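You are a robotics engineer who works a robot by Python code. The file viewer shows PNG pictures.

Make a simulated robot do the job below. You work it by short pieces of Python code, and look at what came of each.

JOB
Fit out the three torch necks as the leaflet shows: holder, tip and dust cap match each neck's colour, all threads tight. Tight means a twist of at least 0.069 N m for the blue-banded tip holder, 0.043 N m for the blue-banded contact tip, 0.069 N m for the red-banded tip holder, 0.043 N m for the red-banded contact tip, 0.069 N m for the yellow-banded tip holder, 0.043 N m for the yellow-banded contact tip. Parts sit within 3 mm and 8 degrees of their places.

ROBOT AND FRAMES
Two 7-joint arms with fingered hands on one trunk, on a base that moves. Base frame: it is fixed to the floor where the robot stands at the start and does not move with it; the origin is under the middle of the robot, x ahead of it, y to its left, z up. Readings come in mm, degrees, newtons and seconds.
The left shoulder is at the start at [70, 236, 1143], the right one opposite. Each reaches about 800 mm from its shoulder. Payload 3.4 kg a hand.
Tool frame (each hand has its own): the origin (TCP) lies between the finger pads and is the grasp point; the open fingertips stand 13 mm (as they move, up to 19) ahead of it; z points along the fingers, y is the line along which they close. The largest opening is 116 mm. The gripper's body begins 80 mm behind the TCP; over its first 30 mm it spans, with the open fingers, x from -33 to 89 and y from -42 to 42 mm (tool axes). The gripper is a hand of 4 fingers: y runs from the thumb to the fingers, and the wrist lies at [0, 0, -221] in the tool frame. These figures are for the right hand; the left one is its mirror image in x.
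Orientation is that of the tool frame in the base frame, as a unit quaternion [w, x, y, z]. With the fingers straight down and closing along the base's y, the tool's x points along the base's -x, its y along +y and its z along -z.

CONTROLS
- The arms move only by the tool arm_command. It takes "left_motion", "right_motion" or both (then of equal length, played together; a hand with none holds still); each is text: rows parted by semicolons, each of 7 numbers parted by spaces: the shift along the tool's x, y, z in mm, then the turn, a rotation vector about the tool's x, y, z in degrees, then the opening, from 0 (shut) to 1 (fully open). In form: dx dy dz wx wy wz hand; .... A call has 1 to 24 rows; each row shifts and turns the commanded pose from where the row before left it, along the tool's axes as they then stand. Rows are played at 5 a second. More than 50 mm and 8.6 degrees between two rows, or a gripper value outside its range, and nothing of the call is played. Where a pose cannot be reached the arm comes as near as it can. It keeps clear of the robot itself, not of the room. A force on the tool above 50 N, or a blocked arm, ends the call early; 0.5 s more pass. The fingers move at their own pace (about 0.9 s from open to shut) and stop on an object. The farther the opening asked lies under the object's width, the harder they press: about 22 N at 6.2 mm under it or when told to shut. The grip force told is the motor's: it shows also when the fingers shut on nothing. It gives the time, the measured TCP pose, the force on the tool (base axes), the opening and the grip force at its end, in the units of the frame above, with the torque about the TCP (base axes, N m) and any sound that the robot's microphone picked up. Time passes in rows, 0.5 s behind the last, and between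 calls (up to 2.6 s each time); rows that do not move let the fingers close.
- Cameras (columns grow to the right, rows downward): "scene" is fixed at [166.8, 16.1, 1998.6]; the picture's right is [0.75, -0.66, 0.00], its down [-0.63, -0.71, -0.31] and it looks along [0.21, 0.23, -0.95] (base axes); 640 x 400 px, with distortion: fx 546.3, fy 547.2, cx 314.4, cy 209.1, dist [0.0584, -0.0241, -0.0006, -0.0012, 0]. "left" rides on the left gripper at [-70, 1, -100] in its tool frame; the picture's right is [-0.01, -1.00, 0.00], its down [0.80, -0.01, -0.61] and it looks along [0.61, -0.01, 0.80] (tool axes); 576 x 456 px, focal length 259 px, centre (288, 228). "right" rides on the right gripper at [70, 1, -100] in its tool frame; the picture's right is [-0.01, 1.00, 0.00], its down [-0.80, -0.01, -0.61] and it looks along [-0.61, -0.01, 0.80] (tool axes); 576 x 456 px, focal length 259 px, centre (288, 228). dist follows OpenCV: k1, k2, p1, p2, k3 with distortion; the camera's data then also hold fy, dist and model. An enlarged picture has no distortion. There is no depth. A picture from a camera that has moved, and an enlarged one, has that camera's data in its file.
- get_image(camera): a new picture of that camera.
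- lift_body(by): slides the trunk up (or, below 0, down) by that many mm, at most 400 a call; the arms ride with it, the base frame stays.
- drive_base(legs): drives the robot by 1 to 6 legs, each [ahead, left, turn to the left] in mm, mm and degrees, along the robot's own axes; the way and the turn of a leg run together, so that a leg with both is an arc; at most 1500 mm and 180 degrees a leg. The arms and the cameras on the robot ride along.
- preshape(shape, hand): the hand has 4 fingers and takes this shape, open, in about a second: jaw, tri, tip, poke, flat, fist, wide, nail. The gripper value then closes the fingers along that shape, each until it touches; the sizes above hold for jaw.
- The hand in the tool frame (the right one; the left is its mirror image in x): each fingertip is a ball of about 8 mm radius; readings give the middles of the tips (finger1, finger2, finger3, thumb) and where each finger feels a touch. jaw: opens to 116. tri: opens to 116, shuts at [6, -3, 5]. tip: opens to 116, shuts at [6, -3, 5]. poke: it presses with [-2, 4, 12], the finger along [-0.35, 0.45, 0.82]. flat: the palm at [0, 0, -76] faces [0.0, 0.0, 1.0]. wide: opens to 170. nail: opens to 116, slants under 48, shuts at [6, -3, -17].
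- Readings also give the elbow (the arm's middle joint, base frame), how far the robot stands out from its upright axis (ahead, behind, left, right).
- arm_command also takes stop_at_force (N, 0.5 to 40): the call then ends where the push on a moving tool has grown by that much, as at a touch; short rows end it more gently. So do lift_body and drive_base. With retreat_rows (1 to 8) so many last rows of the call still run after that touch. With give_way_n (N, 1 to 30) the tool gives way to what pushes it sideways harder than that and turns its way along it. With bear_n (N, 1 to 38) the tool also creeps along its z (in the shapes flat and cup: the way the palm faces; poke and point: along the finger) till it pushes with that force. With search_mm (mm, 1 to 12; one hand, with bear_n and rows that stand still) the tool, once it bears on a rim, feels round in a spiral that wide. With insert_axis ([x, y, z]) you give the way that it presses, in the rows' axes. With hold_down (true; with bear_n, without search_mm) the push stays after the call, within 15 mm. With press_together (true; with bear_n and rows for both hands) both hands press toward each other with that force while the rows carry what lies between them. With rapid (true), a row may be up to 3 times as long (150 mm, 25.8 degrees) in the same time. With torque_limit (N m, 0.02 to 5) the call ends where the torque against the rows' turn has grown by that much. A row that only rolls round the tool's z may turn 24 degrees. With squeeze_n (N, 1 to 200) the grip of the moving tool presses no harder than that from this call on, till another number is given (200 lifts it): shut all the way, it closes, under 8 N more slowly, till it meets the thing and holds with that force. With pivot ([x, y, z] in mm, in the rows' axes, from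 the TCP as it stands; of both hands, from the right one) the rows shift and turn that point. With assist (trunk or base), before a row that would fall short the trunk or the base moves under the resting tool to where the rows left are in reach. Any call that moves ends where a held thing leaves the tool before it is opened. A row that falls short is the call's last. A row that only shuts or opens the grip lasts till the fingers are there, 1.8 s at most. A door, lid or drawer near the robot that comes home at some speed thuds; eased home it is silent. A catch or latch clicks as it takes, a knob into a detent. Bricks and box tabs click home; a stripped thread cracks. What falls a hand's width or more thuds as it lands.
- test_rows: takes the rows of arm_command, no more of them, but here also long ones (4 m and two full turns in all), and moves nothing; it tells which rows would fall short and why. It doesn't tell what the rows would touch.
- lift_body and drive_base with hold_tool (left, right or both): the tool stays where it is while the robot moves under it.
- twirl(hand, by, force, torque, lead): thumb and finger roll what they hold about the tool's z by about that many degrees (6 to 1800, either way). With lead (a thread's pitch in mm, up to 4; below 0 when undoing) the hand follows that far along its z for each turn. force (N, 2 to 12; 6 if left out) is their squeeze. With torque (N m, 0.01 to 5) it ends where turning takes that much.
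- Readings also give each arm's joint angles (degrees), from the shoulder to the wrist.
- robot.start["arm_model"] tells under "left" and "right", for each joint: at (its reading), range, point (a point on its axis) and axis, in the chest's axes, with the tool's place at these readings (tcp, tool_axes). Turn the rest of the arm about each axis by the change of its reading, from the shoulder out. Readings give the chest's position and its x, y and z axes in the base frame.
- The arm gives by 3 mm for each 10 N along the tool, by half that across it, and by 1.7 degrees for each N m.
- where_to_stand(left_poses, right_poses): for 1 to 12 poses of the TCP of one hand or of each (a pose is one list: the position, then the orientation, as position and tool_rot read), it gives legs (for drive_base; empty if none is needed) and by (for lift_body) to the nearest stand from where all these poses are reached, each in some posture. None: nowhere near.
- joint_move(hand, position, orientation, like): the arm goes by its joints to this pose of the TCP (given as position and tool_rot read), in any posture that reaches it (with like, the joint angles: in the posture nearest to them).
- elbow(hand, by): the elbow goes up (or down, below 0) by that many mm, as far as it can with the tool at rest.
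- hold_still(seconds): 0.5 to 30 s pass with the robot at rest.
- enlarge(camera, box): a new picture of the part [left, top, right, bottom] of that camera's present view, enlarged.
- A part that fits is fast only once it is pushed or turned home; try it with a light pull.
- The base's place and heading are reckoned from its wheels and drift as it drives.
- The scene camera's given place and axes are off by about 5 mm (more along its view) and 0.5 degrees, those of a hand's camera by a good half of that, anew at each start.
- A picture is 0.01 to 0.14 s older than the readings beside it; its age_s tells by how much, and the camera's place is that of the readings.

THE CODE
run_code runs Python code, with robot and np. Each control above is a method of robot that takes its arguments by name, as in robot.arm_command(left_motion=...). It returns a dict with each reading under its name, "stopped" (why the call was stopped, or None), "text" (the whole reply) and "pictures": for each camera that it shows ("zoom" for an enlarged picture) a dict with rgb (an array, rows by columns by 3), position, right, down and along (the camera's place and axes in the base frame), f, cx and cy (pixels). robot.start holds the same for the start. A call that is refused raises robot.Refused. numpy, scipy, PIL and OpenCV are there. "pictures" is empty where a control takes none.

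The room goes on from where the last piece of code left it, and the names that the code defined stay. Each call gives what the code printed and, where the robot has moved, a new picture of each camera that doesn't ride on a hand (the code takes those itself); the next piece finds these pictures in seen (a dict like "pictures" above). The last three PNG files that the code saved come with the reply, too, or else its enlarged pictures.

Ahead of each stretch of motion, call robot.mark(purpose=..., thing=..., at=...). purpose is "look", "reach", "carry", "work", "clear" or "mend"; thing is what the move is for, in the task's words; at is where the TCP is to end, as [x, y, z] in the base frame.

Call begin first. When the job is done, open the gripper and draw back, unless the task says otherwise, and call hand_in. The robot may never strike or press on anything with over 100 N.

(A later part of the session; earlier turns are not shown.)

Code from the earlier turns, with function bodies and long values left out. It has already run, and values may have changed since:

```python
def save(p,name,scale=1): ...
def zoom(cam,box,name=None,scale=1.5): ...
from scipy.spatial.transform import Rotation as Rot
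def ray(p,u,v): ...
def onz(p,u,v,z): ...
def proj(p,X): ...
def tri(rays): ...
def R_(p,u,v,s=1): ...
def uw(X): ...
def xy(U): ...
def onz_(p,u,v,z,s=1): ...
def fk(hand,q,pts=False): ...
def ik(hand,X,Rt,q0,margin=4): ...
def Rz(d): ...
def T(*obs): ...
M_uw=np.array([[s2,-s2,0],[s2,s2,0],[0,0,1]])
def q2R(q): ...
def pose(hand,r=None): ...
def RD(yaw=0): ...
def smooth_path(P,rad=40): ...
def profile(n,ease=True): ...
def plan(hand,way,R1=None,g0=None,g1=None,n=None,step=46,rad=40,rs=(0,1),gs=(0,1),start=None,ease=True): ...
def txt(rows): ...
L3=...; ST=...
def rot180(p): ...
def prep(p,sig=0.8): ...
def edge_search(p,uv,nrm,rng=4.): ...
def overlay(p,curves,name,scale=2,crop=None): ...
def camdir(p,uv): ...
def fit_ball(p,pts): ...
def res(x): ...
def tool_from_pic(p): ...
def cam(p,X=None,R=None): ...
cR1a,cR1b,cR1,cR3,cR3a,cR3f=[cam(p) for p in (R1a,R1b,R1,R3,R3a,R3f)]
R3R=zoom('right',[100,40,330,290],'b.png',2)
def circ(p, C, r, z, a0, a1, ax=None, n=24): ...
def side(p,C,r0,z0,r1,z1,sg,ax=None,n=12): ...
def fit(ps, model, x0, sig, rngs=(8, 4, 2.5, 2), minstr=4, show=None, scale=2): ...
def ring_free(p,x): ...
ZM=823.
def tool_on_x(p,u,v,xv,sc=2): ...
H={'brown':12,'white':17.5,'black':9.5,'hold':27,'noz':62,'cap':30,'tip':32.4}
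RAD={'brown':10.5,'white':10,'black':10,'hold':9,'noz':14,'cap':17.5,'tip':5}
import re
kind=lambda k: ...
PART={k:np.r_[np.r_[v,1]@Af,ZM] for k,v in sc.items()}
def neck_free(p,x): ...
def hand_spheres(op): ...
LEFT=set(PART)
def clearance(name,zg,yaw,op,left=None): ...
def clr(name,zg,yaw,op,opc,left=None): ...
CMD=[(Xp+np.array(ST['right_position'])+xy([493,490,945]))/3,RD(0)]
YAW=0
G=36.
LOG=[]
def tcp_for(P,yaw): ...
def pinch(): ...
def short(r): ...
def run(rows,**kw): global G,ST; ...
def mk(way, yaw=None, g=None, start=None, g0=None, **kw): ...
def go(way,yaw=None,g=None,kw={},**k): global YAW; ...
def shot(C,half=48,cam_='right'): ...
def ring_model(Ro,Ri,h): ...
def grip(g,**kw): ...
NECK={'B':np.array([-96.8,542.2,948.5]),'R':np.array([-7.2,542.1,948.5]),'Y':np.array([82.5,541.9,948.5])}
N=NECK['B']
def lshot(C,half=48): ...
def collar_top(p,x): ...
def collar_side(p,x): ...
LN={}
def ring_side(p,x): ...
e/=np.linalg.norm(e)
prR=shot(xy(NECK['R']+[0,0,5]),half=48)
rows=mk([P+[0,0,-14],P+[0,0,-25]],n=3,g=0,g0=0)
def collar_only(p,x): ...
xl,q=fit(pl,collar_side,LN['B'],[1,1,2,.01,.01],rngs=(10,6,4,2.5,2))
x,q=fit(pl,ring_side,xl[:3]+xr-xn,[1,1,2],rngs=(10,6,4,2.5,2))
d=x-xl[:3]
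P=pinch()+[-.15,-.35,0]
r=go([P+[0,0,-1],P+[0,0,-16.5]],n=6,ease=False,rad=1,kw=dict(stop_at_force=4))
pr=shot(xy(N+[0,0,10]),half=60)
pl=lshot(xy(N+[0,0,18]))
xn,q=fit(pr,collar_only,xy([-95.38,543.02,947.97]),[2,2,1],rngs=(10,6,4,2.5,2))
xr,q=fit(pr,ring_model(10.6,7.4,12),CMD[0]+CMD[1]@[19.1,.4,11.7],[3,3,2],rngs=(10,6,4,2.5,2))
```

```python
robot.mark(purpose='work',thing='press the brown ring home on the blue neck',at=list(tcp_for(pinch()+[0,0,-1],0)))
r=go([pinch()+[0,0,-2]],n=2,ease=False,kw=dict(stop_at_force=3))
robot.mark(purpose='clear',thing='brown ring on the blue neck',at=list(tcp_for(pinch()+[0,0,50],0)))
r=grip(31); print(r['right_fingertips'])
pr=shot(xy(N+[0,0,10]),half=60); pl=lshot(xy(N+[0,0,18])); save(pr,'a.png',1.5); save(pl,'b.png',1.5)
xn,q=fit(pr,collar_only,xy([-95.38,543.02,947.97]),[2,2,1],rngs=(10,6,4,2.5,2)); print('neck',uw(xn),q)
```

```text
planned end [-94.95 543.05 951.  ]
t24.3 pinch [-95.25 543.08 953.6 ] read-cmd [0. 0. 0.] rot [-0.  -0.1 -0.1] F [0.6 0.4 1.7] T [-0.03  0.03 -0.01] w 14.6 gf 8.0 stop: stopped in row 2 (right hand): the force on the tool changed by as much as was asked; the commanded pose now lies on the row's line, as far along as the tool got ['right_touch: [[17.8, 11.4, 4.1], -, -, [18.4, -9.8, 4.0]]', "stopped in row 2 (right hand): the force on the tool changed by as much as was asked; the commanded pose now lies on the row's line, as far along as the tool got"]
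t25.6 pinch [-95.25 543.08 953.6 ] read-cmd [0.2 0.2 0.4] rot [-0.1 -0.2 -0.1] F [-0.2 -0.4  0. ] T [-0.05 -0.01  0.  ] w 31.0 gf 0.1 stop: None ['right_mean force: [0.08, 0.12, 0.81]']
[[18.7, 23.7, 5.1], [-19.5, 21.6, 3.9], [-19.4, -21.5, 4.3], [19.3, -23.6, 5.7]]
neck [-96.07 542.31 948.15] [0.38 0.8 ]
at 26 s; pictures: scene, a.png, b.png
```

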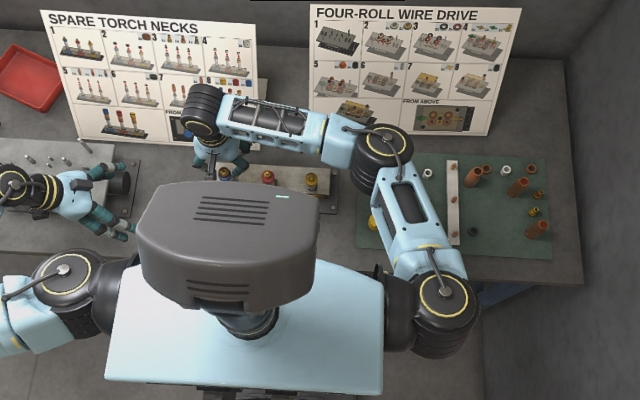

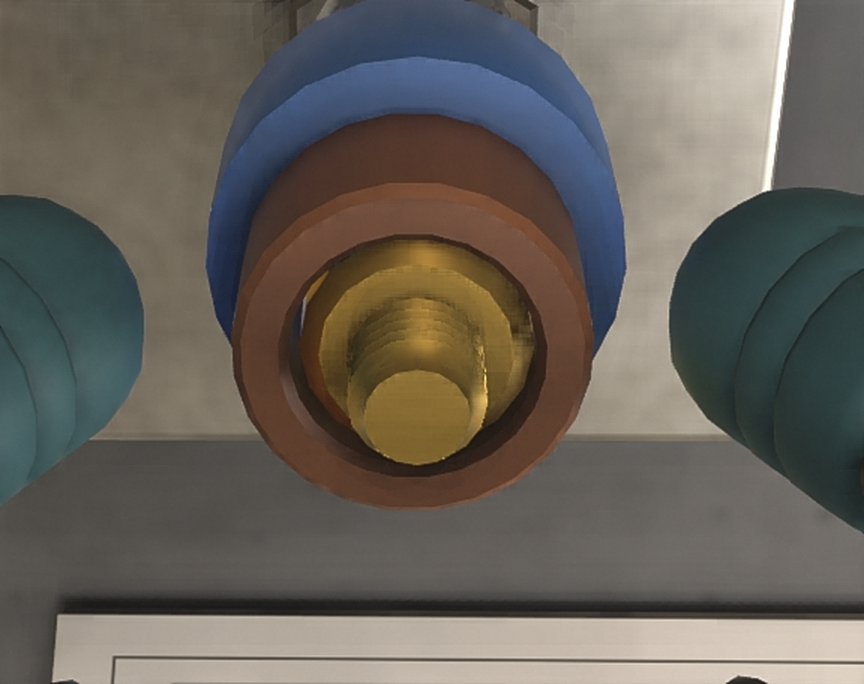

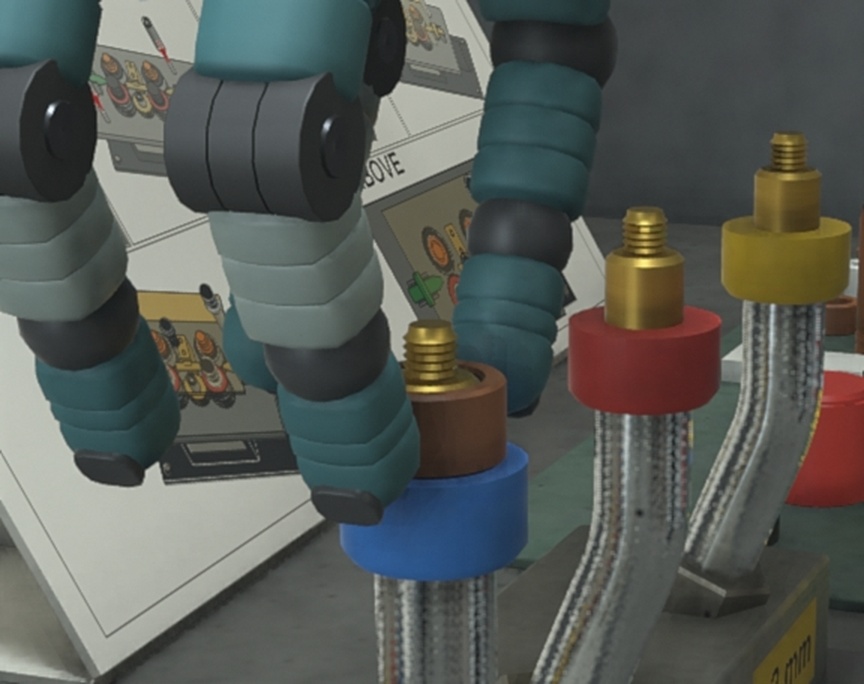

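```python
CMD[0]=tcp_for([-94.95,543.05,952.8],0)
BIAS=np.array([0,0,.8])
def run(rows,**kw):
    global ST,G
    r=robot.arm_command(right_motion=txt(rows),**kw); ST=r; LOG.append(r)
    X,R=CMD; pts=[X]
    for w in rows:
        X=X+R@w[:3]; R=R@Rot.from_rotvec(np.radians(w[3:6])).as_matrix(); pts.append(X)
    CMD[0],CMD[1]=X,R; G=rows[-1][6]*116
    if r['stopped'] or 'bear_n' in kw:
        Xr=pose('right',r)[0]-BIAS; print('   planned end',pinch())
        if 'bear_n' in kw: CMD[0]=np.r_[X[:2],Xr[2]] if 'search_mm' not in kw else Xr
        else:
            D=np.vstack([np.linspace(a_,b_,60) for a_,b_ in zip(pts[:-1],pts[1:])]); CMD[0]=D[np.linalg.norm(D-Xr,axis=1).argmin()]
    short(r); return r
def short(r):
    X,R=pose('right',r); e=uw(X-CMD[0]); 
    extra=[l for l in r['text'].split('\n') if not re.match(r'(t:|left_|right_(position|tool_rot|force|ft_torque|grip_width|gripper_force|shape|fingertips|joint angles|elbow):|trunk|robot x|stands|chest|left joints|right joints)',l)]
    print('t%.1f'%r['t'],'pinch',pinch(),'read-cmd',e.round(1),'rot',(M_uw@np.degrees(Rot.from_matrix(R@CMD[1].T).as_rotvec())).round(1),'F',uw(r['right_force']).round(1),'T',uw(r['right_ft_torque']).round(3),'w',r['right_grip_width'],'gf',r['right_gripper_force'],'q7',r['right_joint angles'][6],extra)
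ZC=824.2   # mat height in commanded coordinates
def to_part(name,yaw,op,zh,zclear,label,zg):
    P=np.r_[PART[name][:2]+[.3,.5],ZC]; P0=pinch()
    robot.mark(purpose='reach',thing=label,at=list(tcp_for(P+[0,0,zg],yaw)))
    way=[np.r_[P0[:2],zclear+10],np.r_[max(P0[0]+60,150),(P0[1]*2+P[1])/3,zclear],np.r_[P[:2],min(zclear,ZC+135)],P+[0,0,zh]]
    rows=mk(way,yaw,op,rs=(.12,.78),gs=(.15,.6),rad=45); t=robot.test_rows(right_motion=txt(rows))['text']
    if not t.startswith('every'): print(t); raise Exception('reach')
    go(way,yaw,op,rs=(.12,.78),gs=(.15,.6),rad=45); return P
print(clr('brownA',8,50,31,0,LEFT-{'brownC'}),clr('brownA',8,42,31,0,LEFT-{'brownC'})); LEFT.discard('brownC')
P=to_part('brownA',45,31,40,1000,'second brown ring',7.5)
p=shot(xy(P+[0,0,6]))
x,q=fit(p,ring_model(10.6,7.4,12),xy(P),[3,3,1],rngs=(20,14,8,4,2.5,2),show='a.png',scale=1.5); print(uw(x),q)
save(robot.get_image(camera='right')['pictures']['right'],'b.png',1.5)
save(lshot(xy(NECK['R']+[0,0,18])),'c.png',1.5)
```

```text
(np.float64(9.0), 'tipY') (np.float64(10.2), 'tipY')
t30.5 pinch [481.2 632.2 864.2] read-cmd [-0.6  0.   1.1] rot [ 0.  0. -0.] F [ 0.5 -0.8 -0.2] T [-0.05  0.01  0.  ] w 31.1 gf 0.1 q7 -123.0 []
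[481.58 632.43 824.82] [0.39 0.79]
at 30 s; pictures: scene, a.png, b.png, c.png
```

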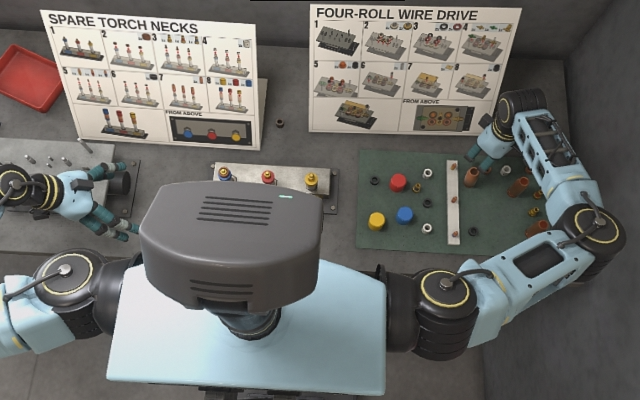

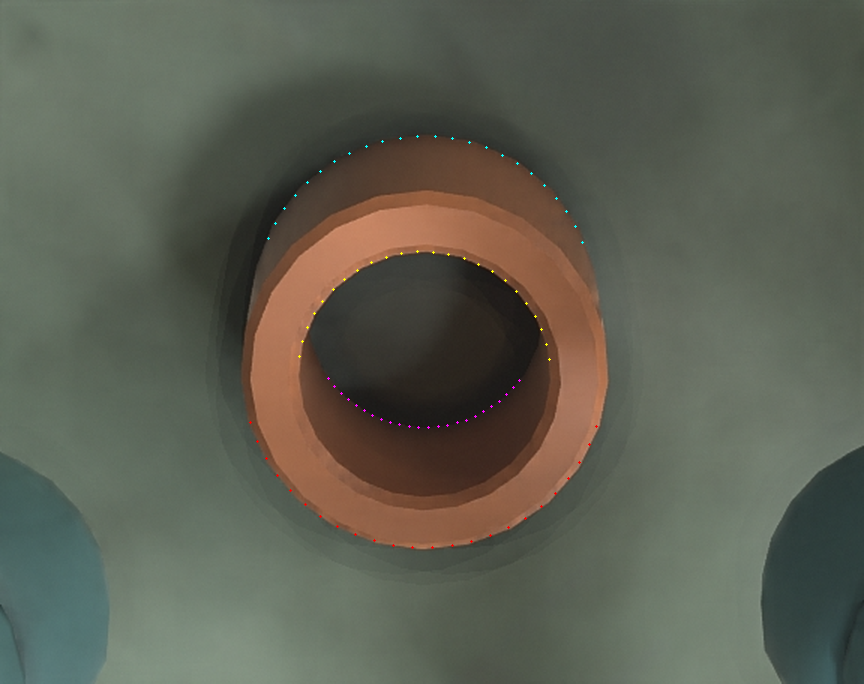

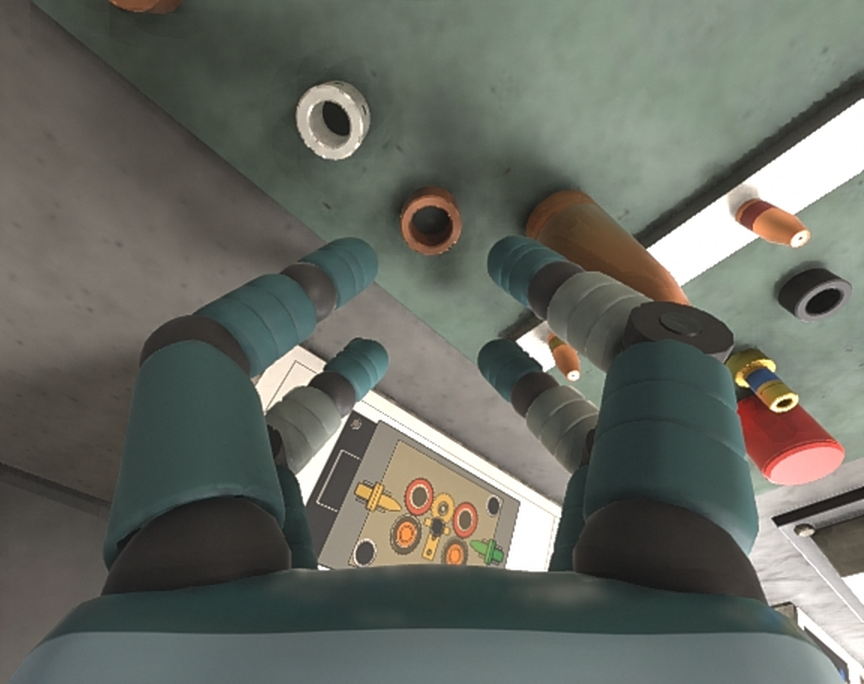

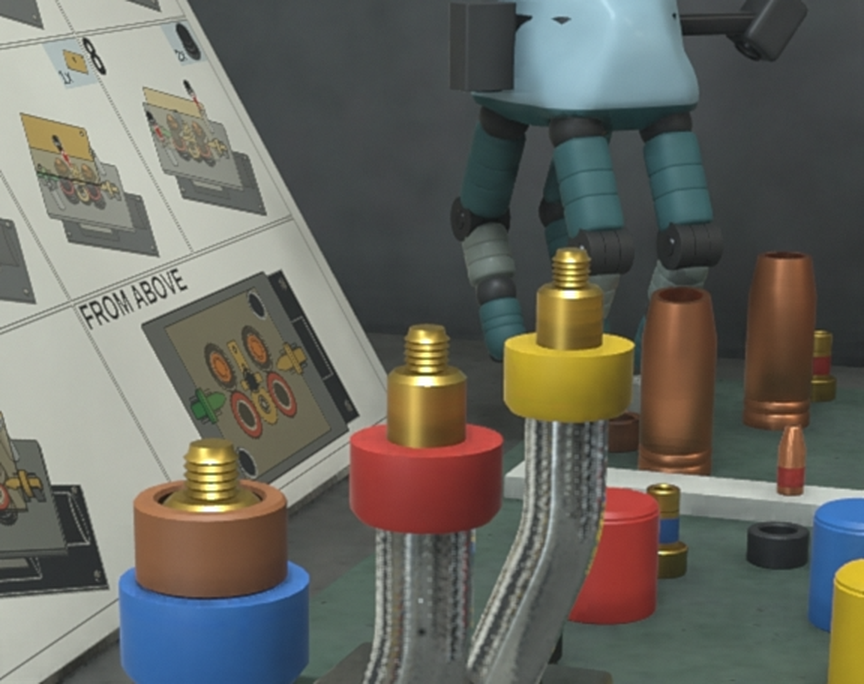

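```python
def pinch_part(Pm,zg,sq=8):
    P0=pinch(); T_=np.r_[Pm[:2],Pm[2]+zg]; dz=P0[2]-T_[2]
    rows=mk([np.r_[Pm[:2],P0[2]-.4*dz],T_],n=4,rad=8)
    rows+=[np.r_[np.zeros(6),G/116],np.zeros(7)]
    r=run(rows,squeeze_n=sq); print('   tips',r['right_fingertips']); return r
def carry(k,dz,zclear,label,zend,yaw=0,off=(0,0)):
    N=NC[k]; P=pinch()
    robot.mark(purpose='carry',thing=label,at=list(tcp_for(N+[0,0,zend],yaw)))
    E=N+[off[0],off[1],dz]; zt=max(zclear,E[2]+22)
    way=[np.r_[P[:2],ZC+135],np.r_[max(170,min(P[0]-40,260)),(P[1]+2*N[1])/3,zclear],np.r_[E[:2],zt+6],E]
    rows=mk(way,yaw,rs=(.2,.8),rad=45); t=robot.test_rows(right_motion=txt(rows))['text']
    if not t.startswith('every'): print(t); raise Exception('reach')
    return go(way,yaw,rs=(.2,.8),rad=45)
NC={'B':np.array([-95.6,542.6,947.8]),'R':np.array([-6.1,542.5,947.8]),'Y':np.array([83.4,542.3,947.8])}
COL={'B':'blue','R':'red','Y':'yellow'}
def elat(k):
    e=np.cross([0,0,1],LN[k][:3]-L3['position']); return e/np.linalg.norm(e)
def measure(k,mtop,mside,tool0,zl=20,zr=18,half=60,ctop=None,cside=None):
    N=NC[k]; ctop=ctop or collar_only
    pr=shot(xy(N+[0,0,zr]),half=half); pl=lshot(LN[k][:3]+[0,0,zl])
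    xn,qn=fit(pr,ctop,xy(N),[2,2,1],rngs=(16,10,6,4,2.5,2))
    xr,qr=fit(pr,mtop,CMD[0]+CMD[1]@tool0,[2,2,1.5],rngs=(10,6,4,2.5,2))
    xl,ql=fit(pl,cside or collar_side,LN[k],[.3,.3,1,.01,.01],rngs=(6,4,2.5,2))
    xs,qs=fit(pl,mside,xl[:3]+xr-xn,[1,1,2],rngs=(8,6,4,2.5,2)); dl=xs-xl[:3]; d=xr-xn; e=elat(k)
    rd=xn-pr['position']; rd/=np.linalg.norm(rd); e1=np.cross(rd,[0,0,1.]); e1/=np.linalg.norm(e1); e2=np.cross(rd,e1)
    A=np.array([e1/.1,e2/.15,rd/1.,e/.25,np.array([0,0,1.])/.3]); b_=np.array([e1@d/.1,e2@d/.15,rd@d/1.,e@dl/.25,dl[2]/.3])
    df=np.linalg.lstsq(A,b_,rcond=None)[0]
    print('neck',uw(xn),qn,'| part in tool',CMD[1].T@(xr-CMD[0]),qr,'| right d',uw(d),'lat %.2f'%(e@d),'| left lat %.2f dz %.2f'%(e@dl,dl[2]),ql,qs,'| fused',uw(df))
    overlay(pr,[proj(pr,c_) for c_ in ctop(pr,xn)+mtop(pr,xr)],'a.png',1.5)
    overlay(pl,[proj(pl,c_) for c_ in mside(pl,xs)+(cside or collar_side)(pl,xl)],'b.png',1.5)
    return uw(df)
r=pinch_part(uw(x),7.2)
assert 10<r['right_grip_width']<20
LEFT.discard('brownA')
carry('R',31,1000,'second brown ring to the red neck',5.5,off=(.5,0))
d=measure('R',ring_model(10.6,7.4,12),ring_side,np.array([19,.5,12]))
```

```text
t33.1 pinch [481.58 632.43 832.02] read-cmd [-0.6 -0.3  1.1] rot [-0.1  0.   0. ] F [-0.2  0.4  2.5] T [0.04 0.01 0.  ] w 10.4 gf 4.2 q7 -124.6 ['right_mean force: [-0.75, -0.08, 2.17]', 'right_touch: [[17.9, 17.6, 10.2], -, -, -]']
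   tips [[19.2, 18.9, 4.6], [-19.4, 8.4, 4.7], [-18.8, -6.2, 4.2], [19.1, -17.1, 4.9]]
t36.9 pinch [ -5.6 542.5 978.8] read-cmd [-1.5  0.  -1.3] rot [-0.  -0.1  0. ] F [ 0.8 -0.8  0.3] T [-0.02  0.01 -0.03] w 11.0 gf 7.7 q7 -7.5 ['right_touch: [[18.5, 11.5, 4.4], -, -, [18.3, -10.3, 3.8]]']
neck [ -4.51 542.21 948.06] [0.32 0.89] | part in tool [19.03  0.42 11.78] [0.28 0.8 ] | right d [-1.51  0.26 23.96] lat 0.74 | left lat 1.50 dz 24.68 [1.46 0.82] [0.41 0.83] | fused [-1.55  0.37 24.33]
at 37 s; pictures: scene, a.png, b.png
```

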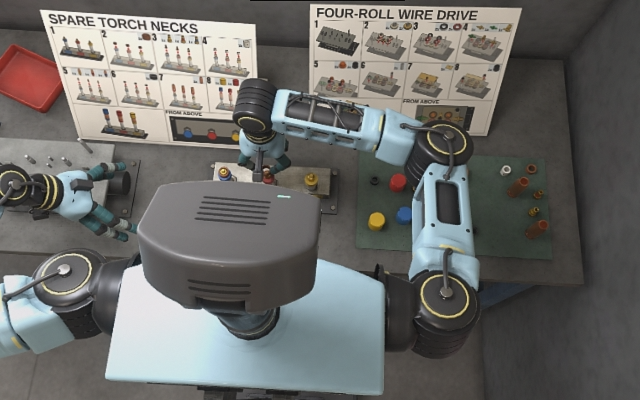

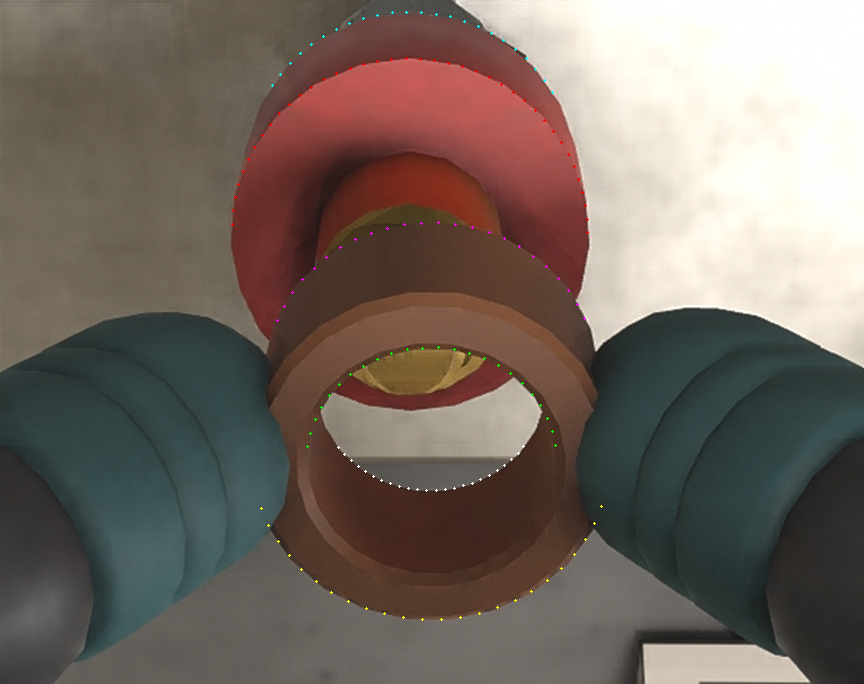

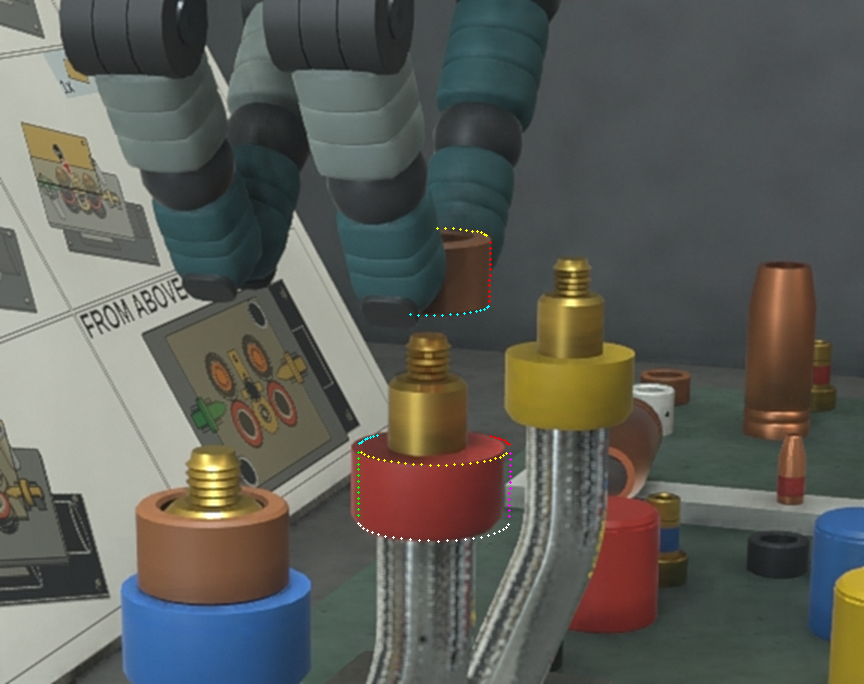

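```python
m2=zoom('scene',[420,140,560,228],'a.png',2)
u,v=proj(L3,xy([480,590,850])); z=rot180(zoom('left',[u-48,v-38,u+48,v+38])); save(z,'b.png',2)
# where did the nozzle stand before?
print('R3 base near edge',uw(onz_(cR3f,722,309,ZM,2)),'top centre at 65/75/85',[uw(onz_(cR3f,757,638,ZM+h_,2)) for h_ in (65,75,85)])
def noz_free(p,x):
    C=x[:3];Rn,hn,Rt,Ri=x[3:7]
    return [circ(p,C,Rn-.3,.3,-70,70),side(p,C,Rn,10,Rn,40,1),side(p,C,Rn,10,Rn,40,-1),circ(p,C,Rt,hn,0,360,n=40),circ(p,C,Ri,hn,0,360,n=30)]
pz=cam(R3R)
Cc=onz_(pz,490,350,ZM,2); 
x,q=fit(pz,noz_free,np.r_[xy([577,487,ZM]),13,70,10.5,8],[4,4,.01,1,6,1,1],rngs=(14,10,8,4,2.5,2),show='c.png'); print(uw(x[:3]),x[3:],q)
```

```text
R3 base near edge [468.68 540.91 823.  ] top centre at 65/75/85 [array([468.29, 556.8 , 888.  ]), array([469.94, 547.94, 898.  ]), array([471.59, 539.09, 908.  ])]
[575.55 485.31 823.  ] [13.44 70.87  9.24  8.89] [0.32 0.9 ]
at 37 s; pictures: a.png, b.png, c.png
```

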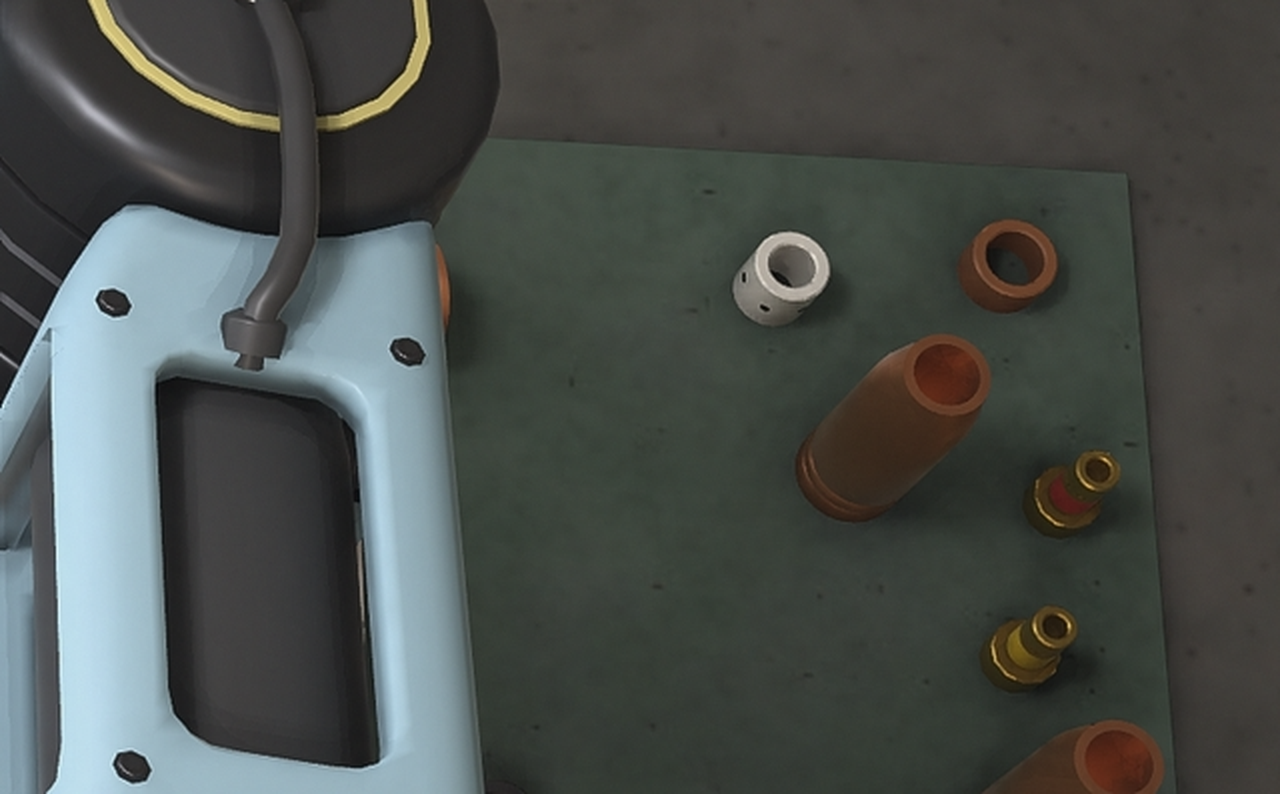

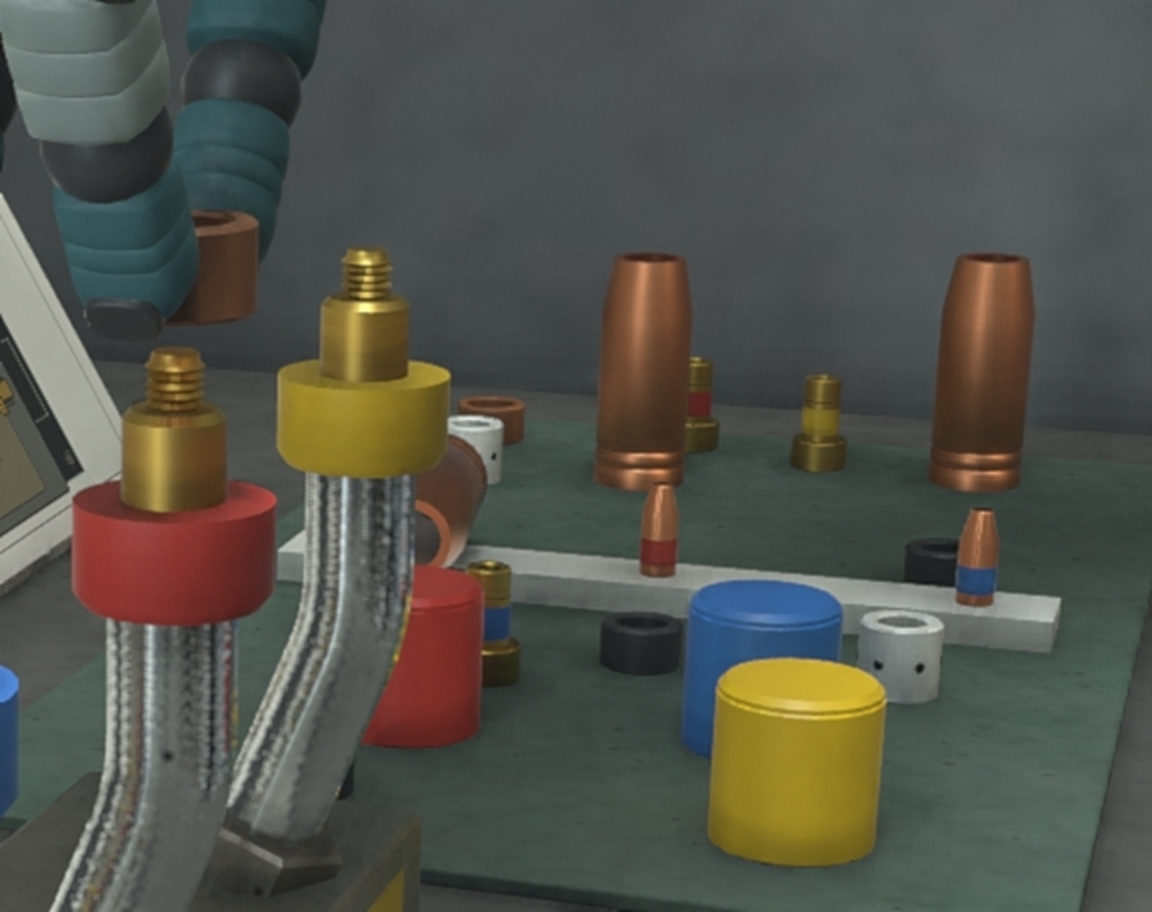

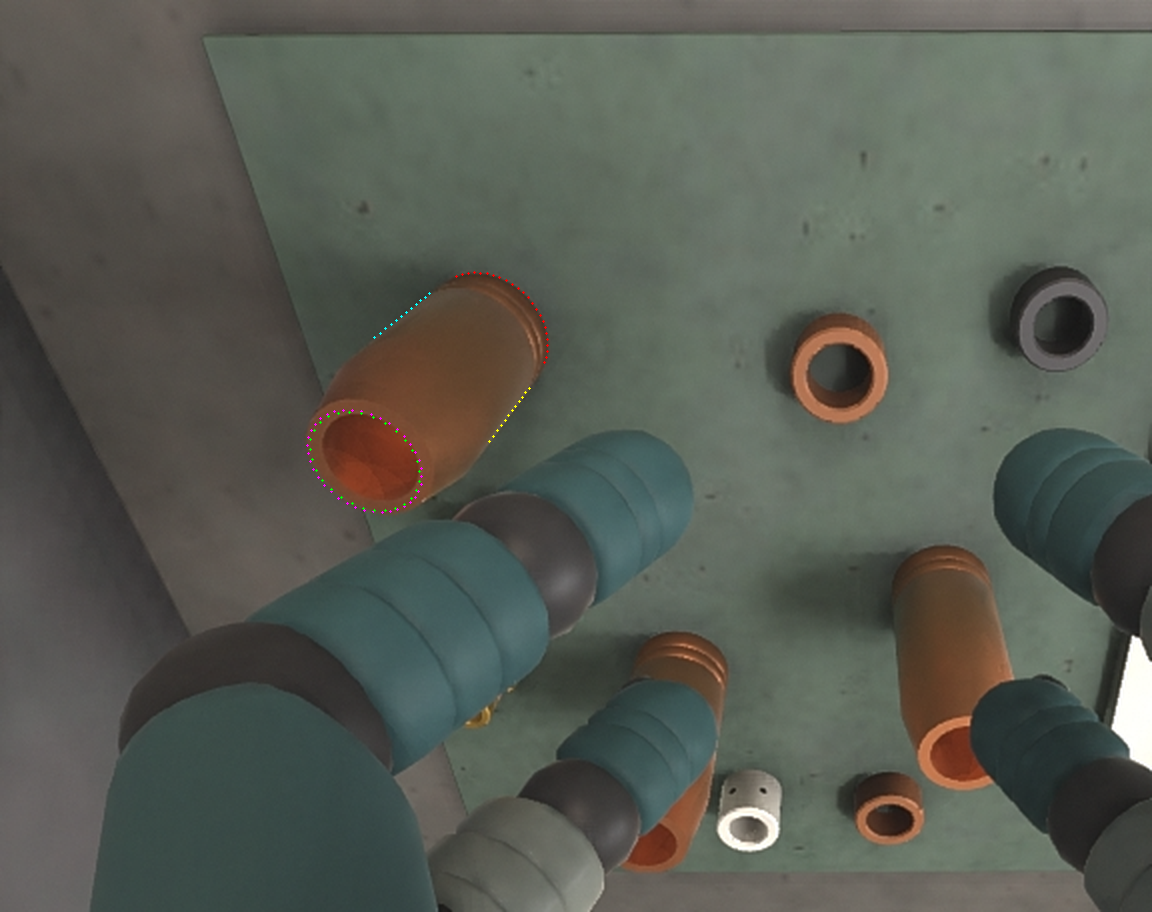

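```python
H['noz']=70
def lshot(C,half=48):
    u,v=proj(L3,C); hx=half; hy=half*456/576
    p=zoom('left',[u-hx,v-hy,u+hx,v+hy])
    for k_ in ('position','right','down','along'): p[k_]=L3[k_]
    return rot180(p)
def measure(k,mtop,mside,tool0,zl=20,zr=18,half=60,ctop=None,cside=None):
    global PR,PL,XN,XR
    N=NC[k]; ctop=ctop or collar_only; cside=cside or collar_side
    pr=shot(xy(N+[0,0,zr]),half=half); pl=lshot(LN[k][:3]+[0,0,zl]); PR,PL=pr,pl
    xn,qn=fit(pr,ctop,xy(N),[2,2,1],rngs=(16,10,6,4,2.5,2))
    xr,qr=fit(pr,mtop,CMD[0]+CMD[1]@tool0,[2,2,1.5],rngs=(10,6,4,2.5,2)); XN,XR=xn,xr
    xl,ql=fit(pl,cside,LN[k],[1,1,1.5,.01,.01],rngs=(12,8,6,4,2.5,2))
    xs,qs=fit(pl,mside,xl[:3]+xr-xn,[1,1,2],rngs=(6,4,2.5,2)); dl=xs-xl[:3]; d=xr-xn; e=elat(k)
    rd=xn-pr['position']; rd/=np.linalg.norm(rd); e1=np.cross(rd,[0,0,1.]); e1/=np.linalg.norm(e1); e2=np.cross(rd,e1)
    A=np.array([e1/.1,e2/.15,rd/1.,e/.25,np.array([0,0,1.])/.3]); b_=np.array([e1@d/.1,e2@d/.15,rd@d/1.,e@dl/.25,dl[2]/.3])
    df=np.linalg.lstsq(A,b_,rcond=None)[0]
    print('neck',uw(xn),qn,'| part in tool',CMD[1].T@(xr-CMD[0]),qr,'| right d',uw(d),'lat %.2f'%(e@d),'| left lat %.2f dz %.2f'%(e@dl,dl[2]),ql,qs,'| fused',uw(df))
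    overlay(pr,[proj(pr,c_) for c_ in ctop(pr,xn)+mtop(pr,xr)],'a.png',1.5)
    overlay(pl,[proj(pl,c_) for c_ in mside(pl,xs)+cside(pl,xl)],'b.png',1.5)
    return uw(df)
d=measure('R',ring_model(10.6,7.4,12),ring_side,np.array([19,.5,12]))
def lower(d,free,over=2.5,F=3,n=None):
    # correct sideways and come down 'free' mm quickly, the rest with a force stop
    P=pinch()-[d[0],d[1],0]; rest=d[2]-free+over
    rows=mk([P+[0,0,-free*.4],P+[0,0,-free],P+[0,0,-free-rest]],n=n or int(np.ceil((free+rest)/4.5)),ease=False,rad=1)
    return run(rows,stop_at_force=F)
robot.mark(purpose='carry',thing='second brown ring onto the red neck',at=list(tcp_for(pinch()-d,0)))
r=lower(d,8)
pl=lshot(LN['R'][:3]+[0,0,15]); save(pl,'c.png',1.5)
```

```text
neck [ -4.51 542.21 948.06] [0.36 0.89] | part in tool [19.03  0.42 11.78] [0.27 0.8 ] | right d [-1.52  0.26 23.96] lat 0.74 | left lat 0.37 dz 24.53 [0.35 0.95] [0.36 0.86] | fused [-1.52  0.   24.53]
   planned end [ -4.08 542.5  951.77]
t39.3 pinch [ -4.08 542.5  951.83] read-cmd [-3.2  0.9  0.8] rot [-0.2 -0.2  0. ] F [-0.4  0.9  1.5] T [-0.09 -0.04  0.01] w 11.0 gf 8.3 q7 -8.4 ['right_touch: [[18.9, 10.2, 4.0], -, -, [18.6, -9.8, 3.1]]', "stopped in row 7 (right hand): the force on the tool changed by as much as was asked; the commanded pose now lies on the row's line, as far along as the tool got"]
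at 39 s; pictures: scene, a.png, b.png, c.png
```

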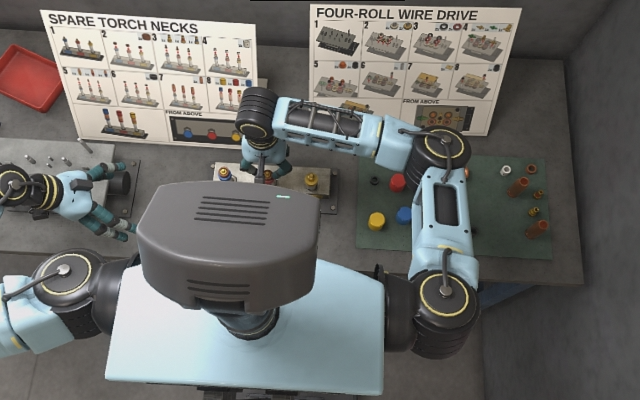

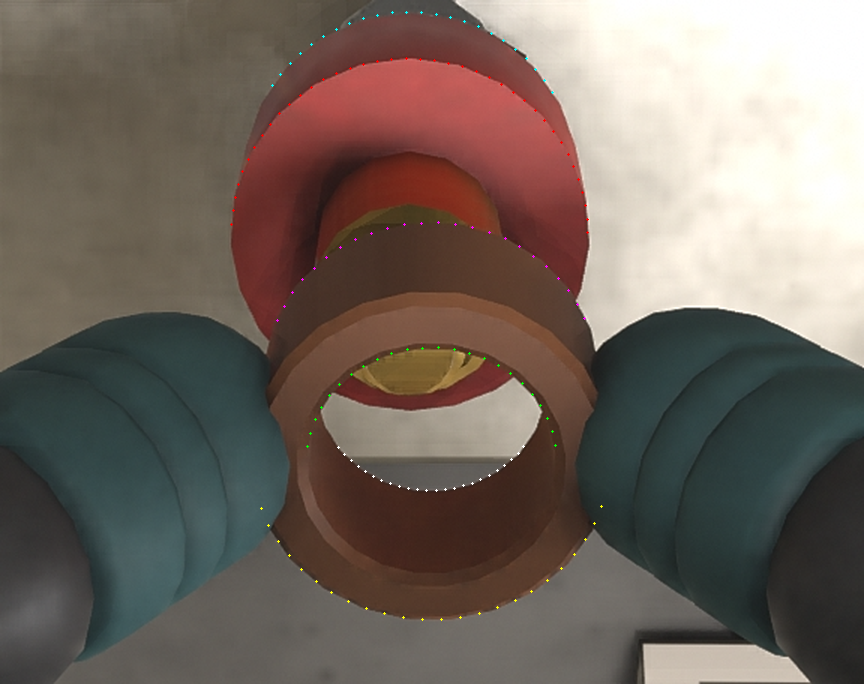

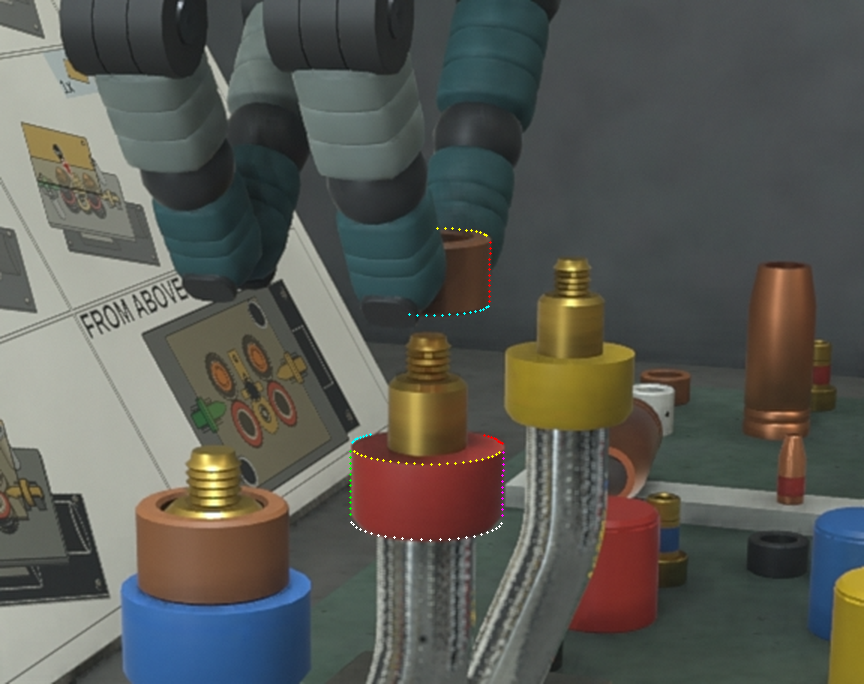

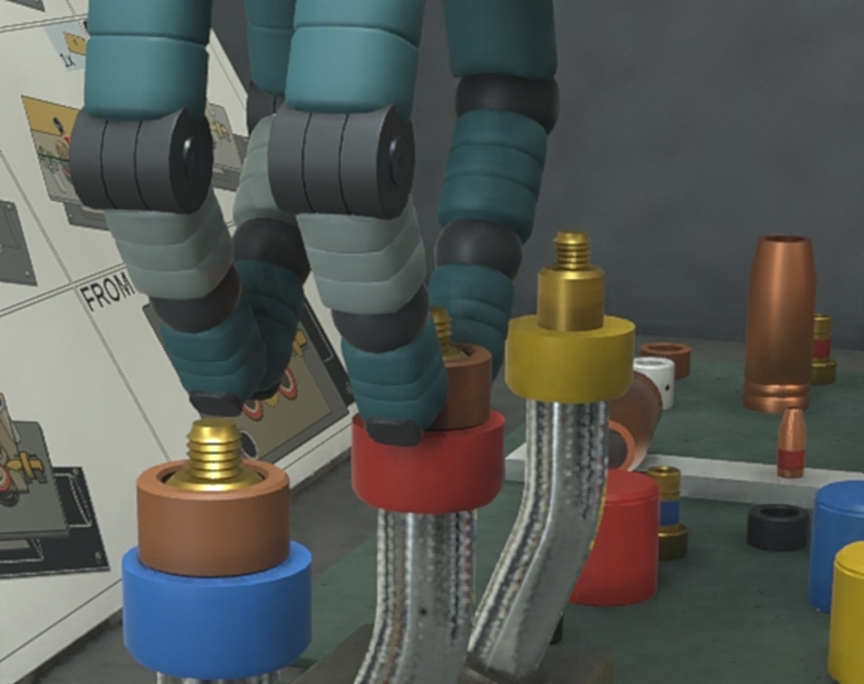

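```python
def release(g,label):
    robot.mark(purpose='clear',thing=label,at=list(tcp_for(pinch()+[0,0,50],YAW)))
    return grip(g)
def to_part(name,yaw,op,zh,zclear,label,zg,purpose='reach'):
    P=np.r_[PART[name][:2]+[.3,.5],ZC]; P0=pinch()
    robot.mark(purpose=purpose,thing=label,at=list(tcp_for(P+[0,0,zg],yaw)))
    way=[np.r_[P0[:2],zclear+10],np.r_[max(P0[0]+60,150),(P0[1]*2+P[1])/3,zclear],np.r_[P[:2],max(min(zclear,ZC+145),ZC+zh+25)],P+[0,0,zh]]
    global YAW
    rows=mk(way,yaw,rs=(.12,.75),rad=45)
    if abs(op-G)>=3:
        for w in rows[4:]: w[6]=op/116
    t=robot.test_rows(right_motion=txt(rows))['text']
    if not t.startswith('every'): print(t); raise Exception('reach')
    run(rows); YAW=yaw; return P
def survey(name='b.png',scale=2):
    p=cam(robot.get_image(camera='right')['pictures']['right'],*CMD); cs=[]
    for k in LEFT:
        C=xy(np.r_[PART[k][:2]+[.3,.5],ZC]); kk=kind(k); rt={'noz':10.5,'hold':5.5,'tip':2.5}.get(kk,RAD[kk])
        if (C-p['position'])@p['along']>20: cs.append(proj(p,circ(p,C,rt,H[kk],0,360,n=20)))
    overlay(p,[np.vstack(cs)],name,scale); return p
PART['nozC'][:2]=[575.6,485.3]; PART['nozB'][:2]+=[-3,-3]
release(31,'brown ring on the red neck')
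P=to_part('brownB',-40,31,84,1000,'third brown ring',7.2)
pw=survey('b.png')
p=shot(xy(P+[0,0,6]))
x,q=fit(p,ring_model(10.6,7.4,12),xy(P),[3,3,.7],rngs=(20,14,8,4,2.5,2),show='a.png',scale=1); print(uw(x),q)
m3=zoom('scene',[400,140,540,228],'c.png',2)
```

```text
t40.5 pinch [ -4.08 542.5  951.83] read-cmd [-1.2 -1.1  0.9] rot [-0.1 -0.1  0. ] F [-0.2  0.6  0.3] T [-0.01 -0.01 -0.02] w 31.6 gf 0.2 q7 -8.4 ['right_mean force: [0.0, 0.03, 0.75]']
t45.1 pinch [583.82 636.8  908.2 ] read-cmd [-0.3 -0.9  1.9] rot [-0.2 -0.  -0.1] F [-1.6  0.4 -0.2] T [ 0.02 -0.01  0.  ] w 31.6 gf 0.1 q7 -63.9 []
[583.39 637.94 824.01] [0.87 0.79]
at 45 s; pictures: scene, b.png, a.png, c.png
```

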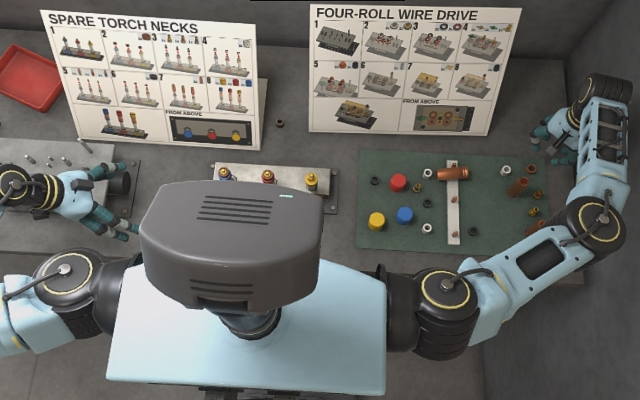

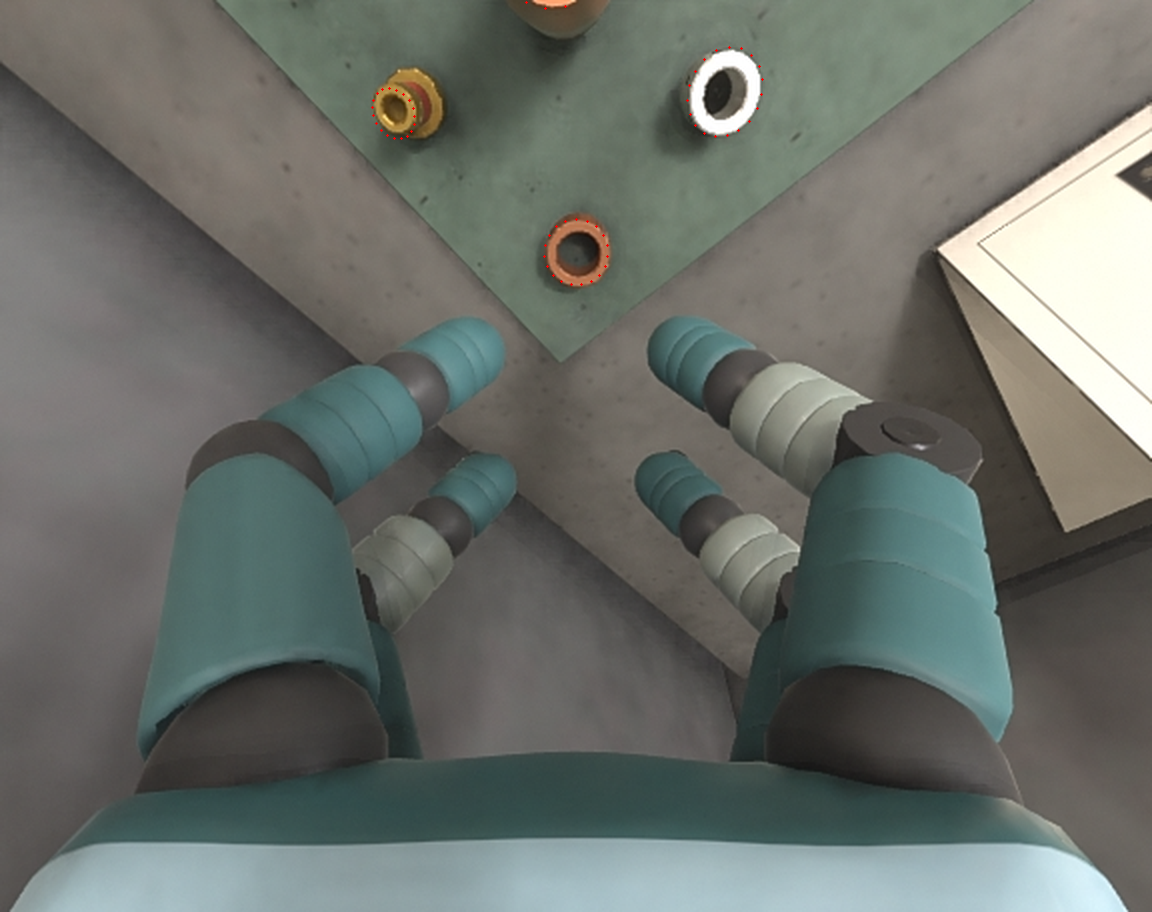

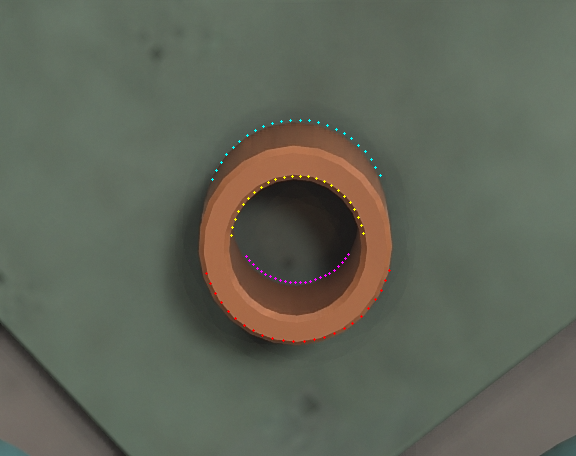

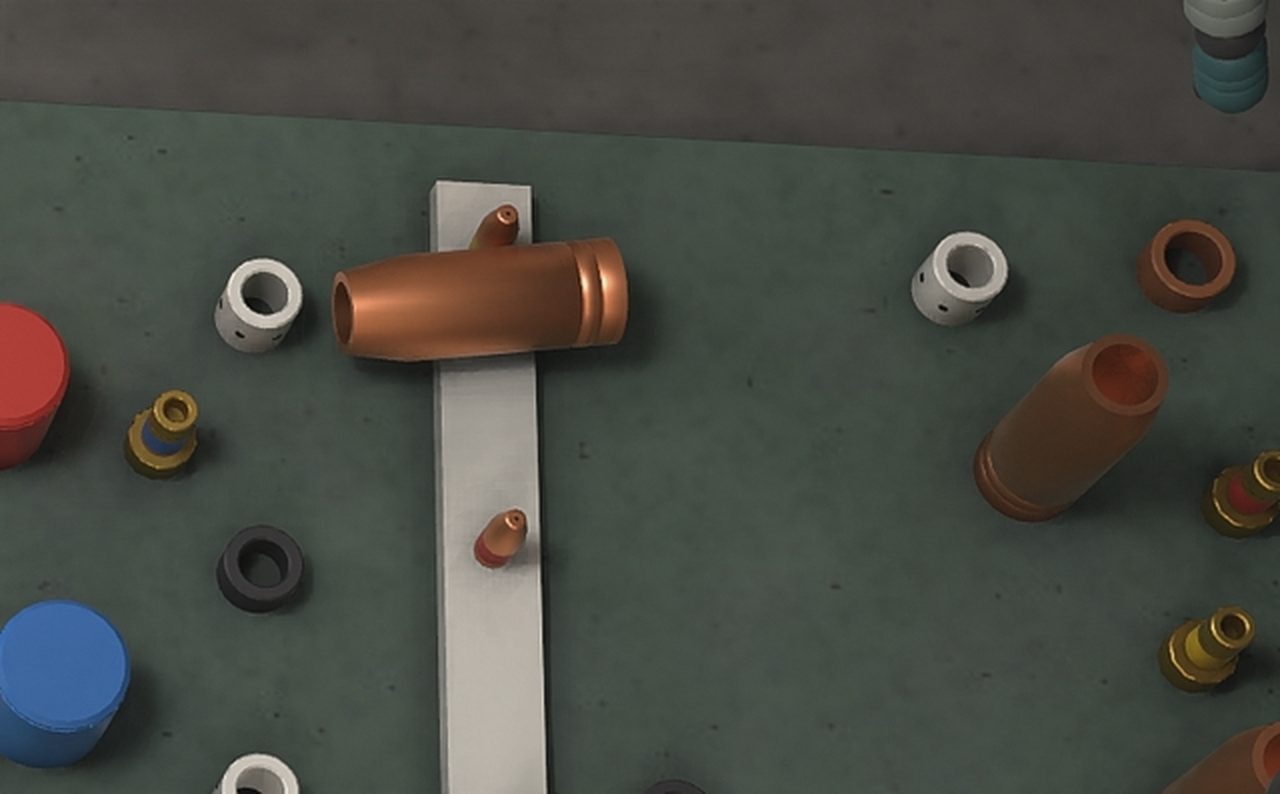

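```python
def pinch_part(Pm,zg,sq=8):
    P0=pinch(); T_=np.r_[Pm[:2],Pm[2]+zg]; dz=P0[2]-T_[2]
    rows=mk([np.r_[Pm[:2],P0[2]-.4*dz],T_],n=max(4,int(np.ceil(dz/14))),rad=8)
    rows+=[np.r_[np.zeros(6),G/116],np.zeros(7)]
    r=run(rows,squeeze_n=sq); print('   tips',r['right_fingertips']); return r
r=pinch_part([583.5,638.0,824.6],7.5)
assert r['right_grip_width']>5
LEFT.discard('brownB')
carry('Y',31,1000,'third brown ring to the yellow neck',5.5,off=(1.5,0))
d=measure('Y',ring_model(10.6,7.4,12),ring_side,np.array([19,.5,12]))
```

```text
t48.2 pinch [583.5 638.  832.1] read-cmd [0.2 1.3 1.5] rot [-0.2 -0.  -0.1] F [-0.4 -0.1  0.5] T [ 0.01 -0.04  0.  ] w 12.7 gf 4.3 q7 -72.8 ['right_mean force: [-0.08, -0.06, -0.17]']
   tips [[19.0, 19.7, 5.4], [-19.3, 6.8, 5.2], [-18.5, -6.9, 5.0], [19.2, -17.5, 5.3]]
t52.9 pinch [ 84.9 542.3 978.8] read-cmd [-1.2  0.   0.2] rot [-0.1 -0.1 -0.1] F [-0.3  0.6  0.6] T [0.01 0.02 0.03] w 10.6 gf 7.8 q7 -12.1 ['right_touch: [[18.1, 10.6, 3.8], -, -, [18.2, -9.8, 3.6]]']
neck [ 85.33 541.25 947.6 ] [0.32 0.84] | part in tool [18.88  0.48 12.47] [0.3  0.82] | right d [-0.92  1.17 23.73] lat 1.37 | left lat 0.99 dz 24.67 [0.22 0.95] [0.33 0.94] | fused [-0.92  0.83 24.61]
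at 53 s; pictures: scene, a.png, b.png
```

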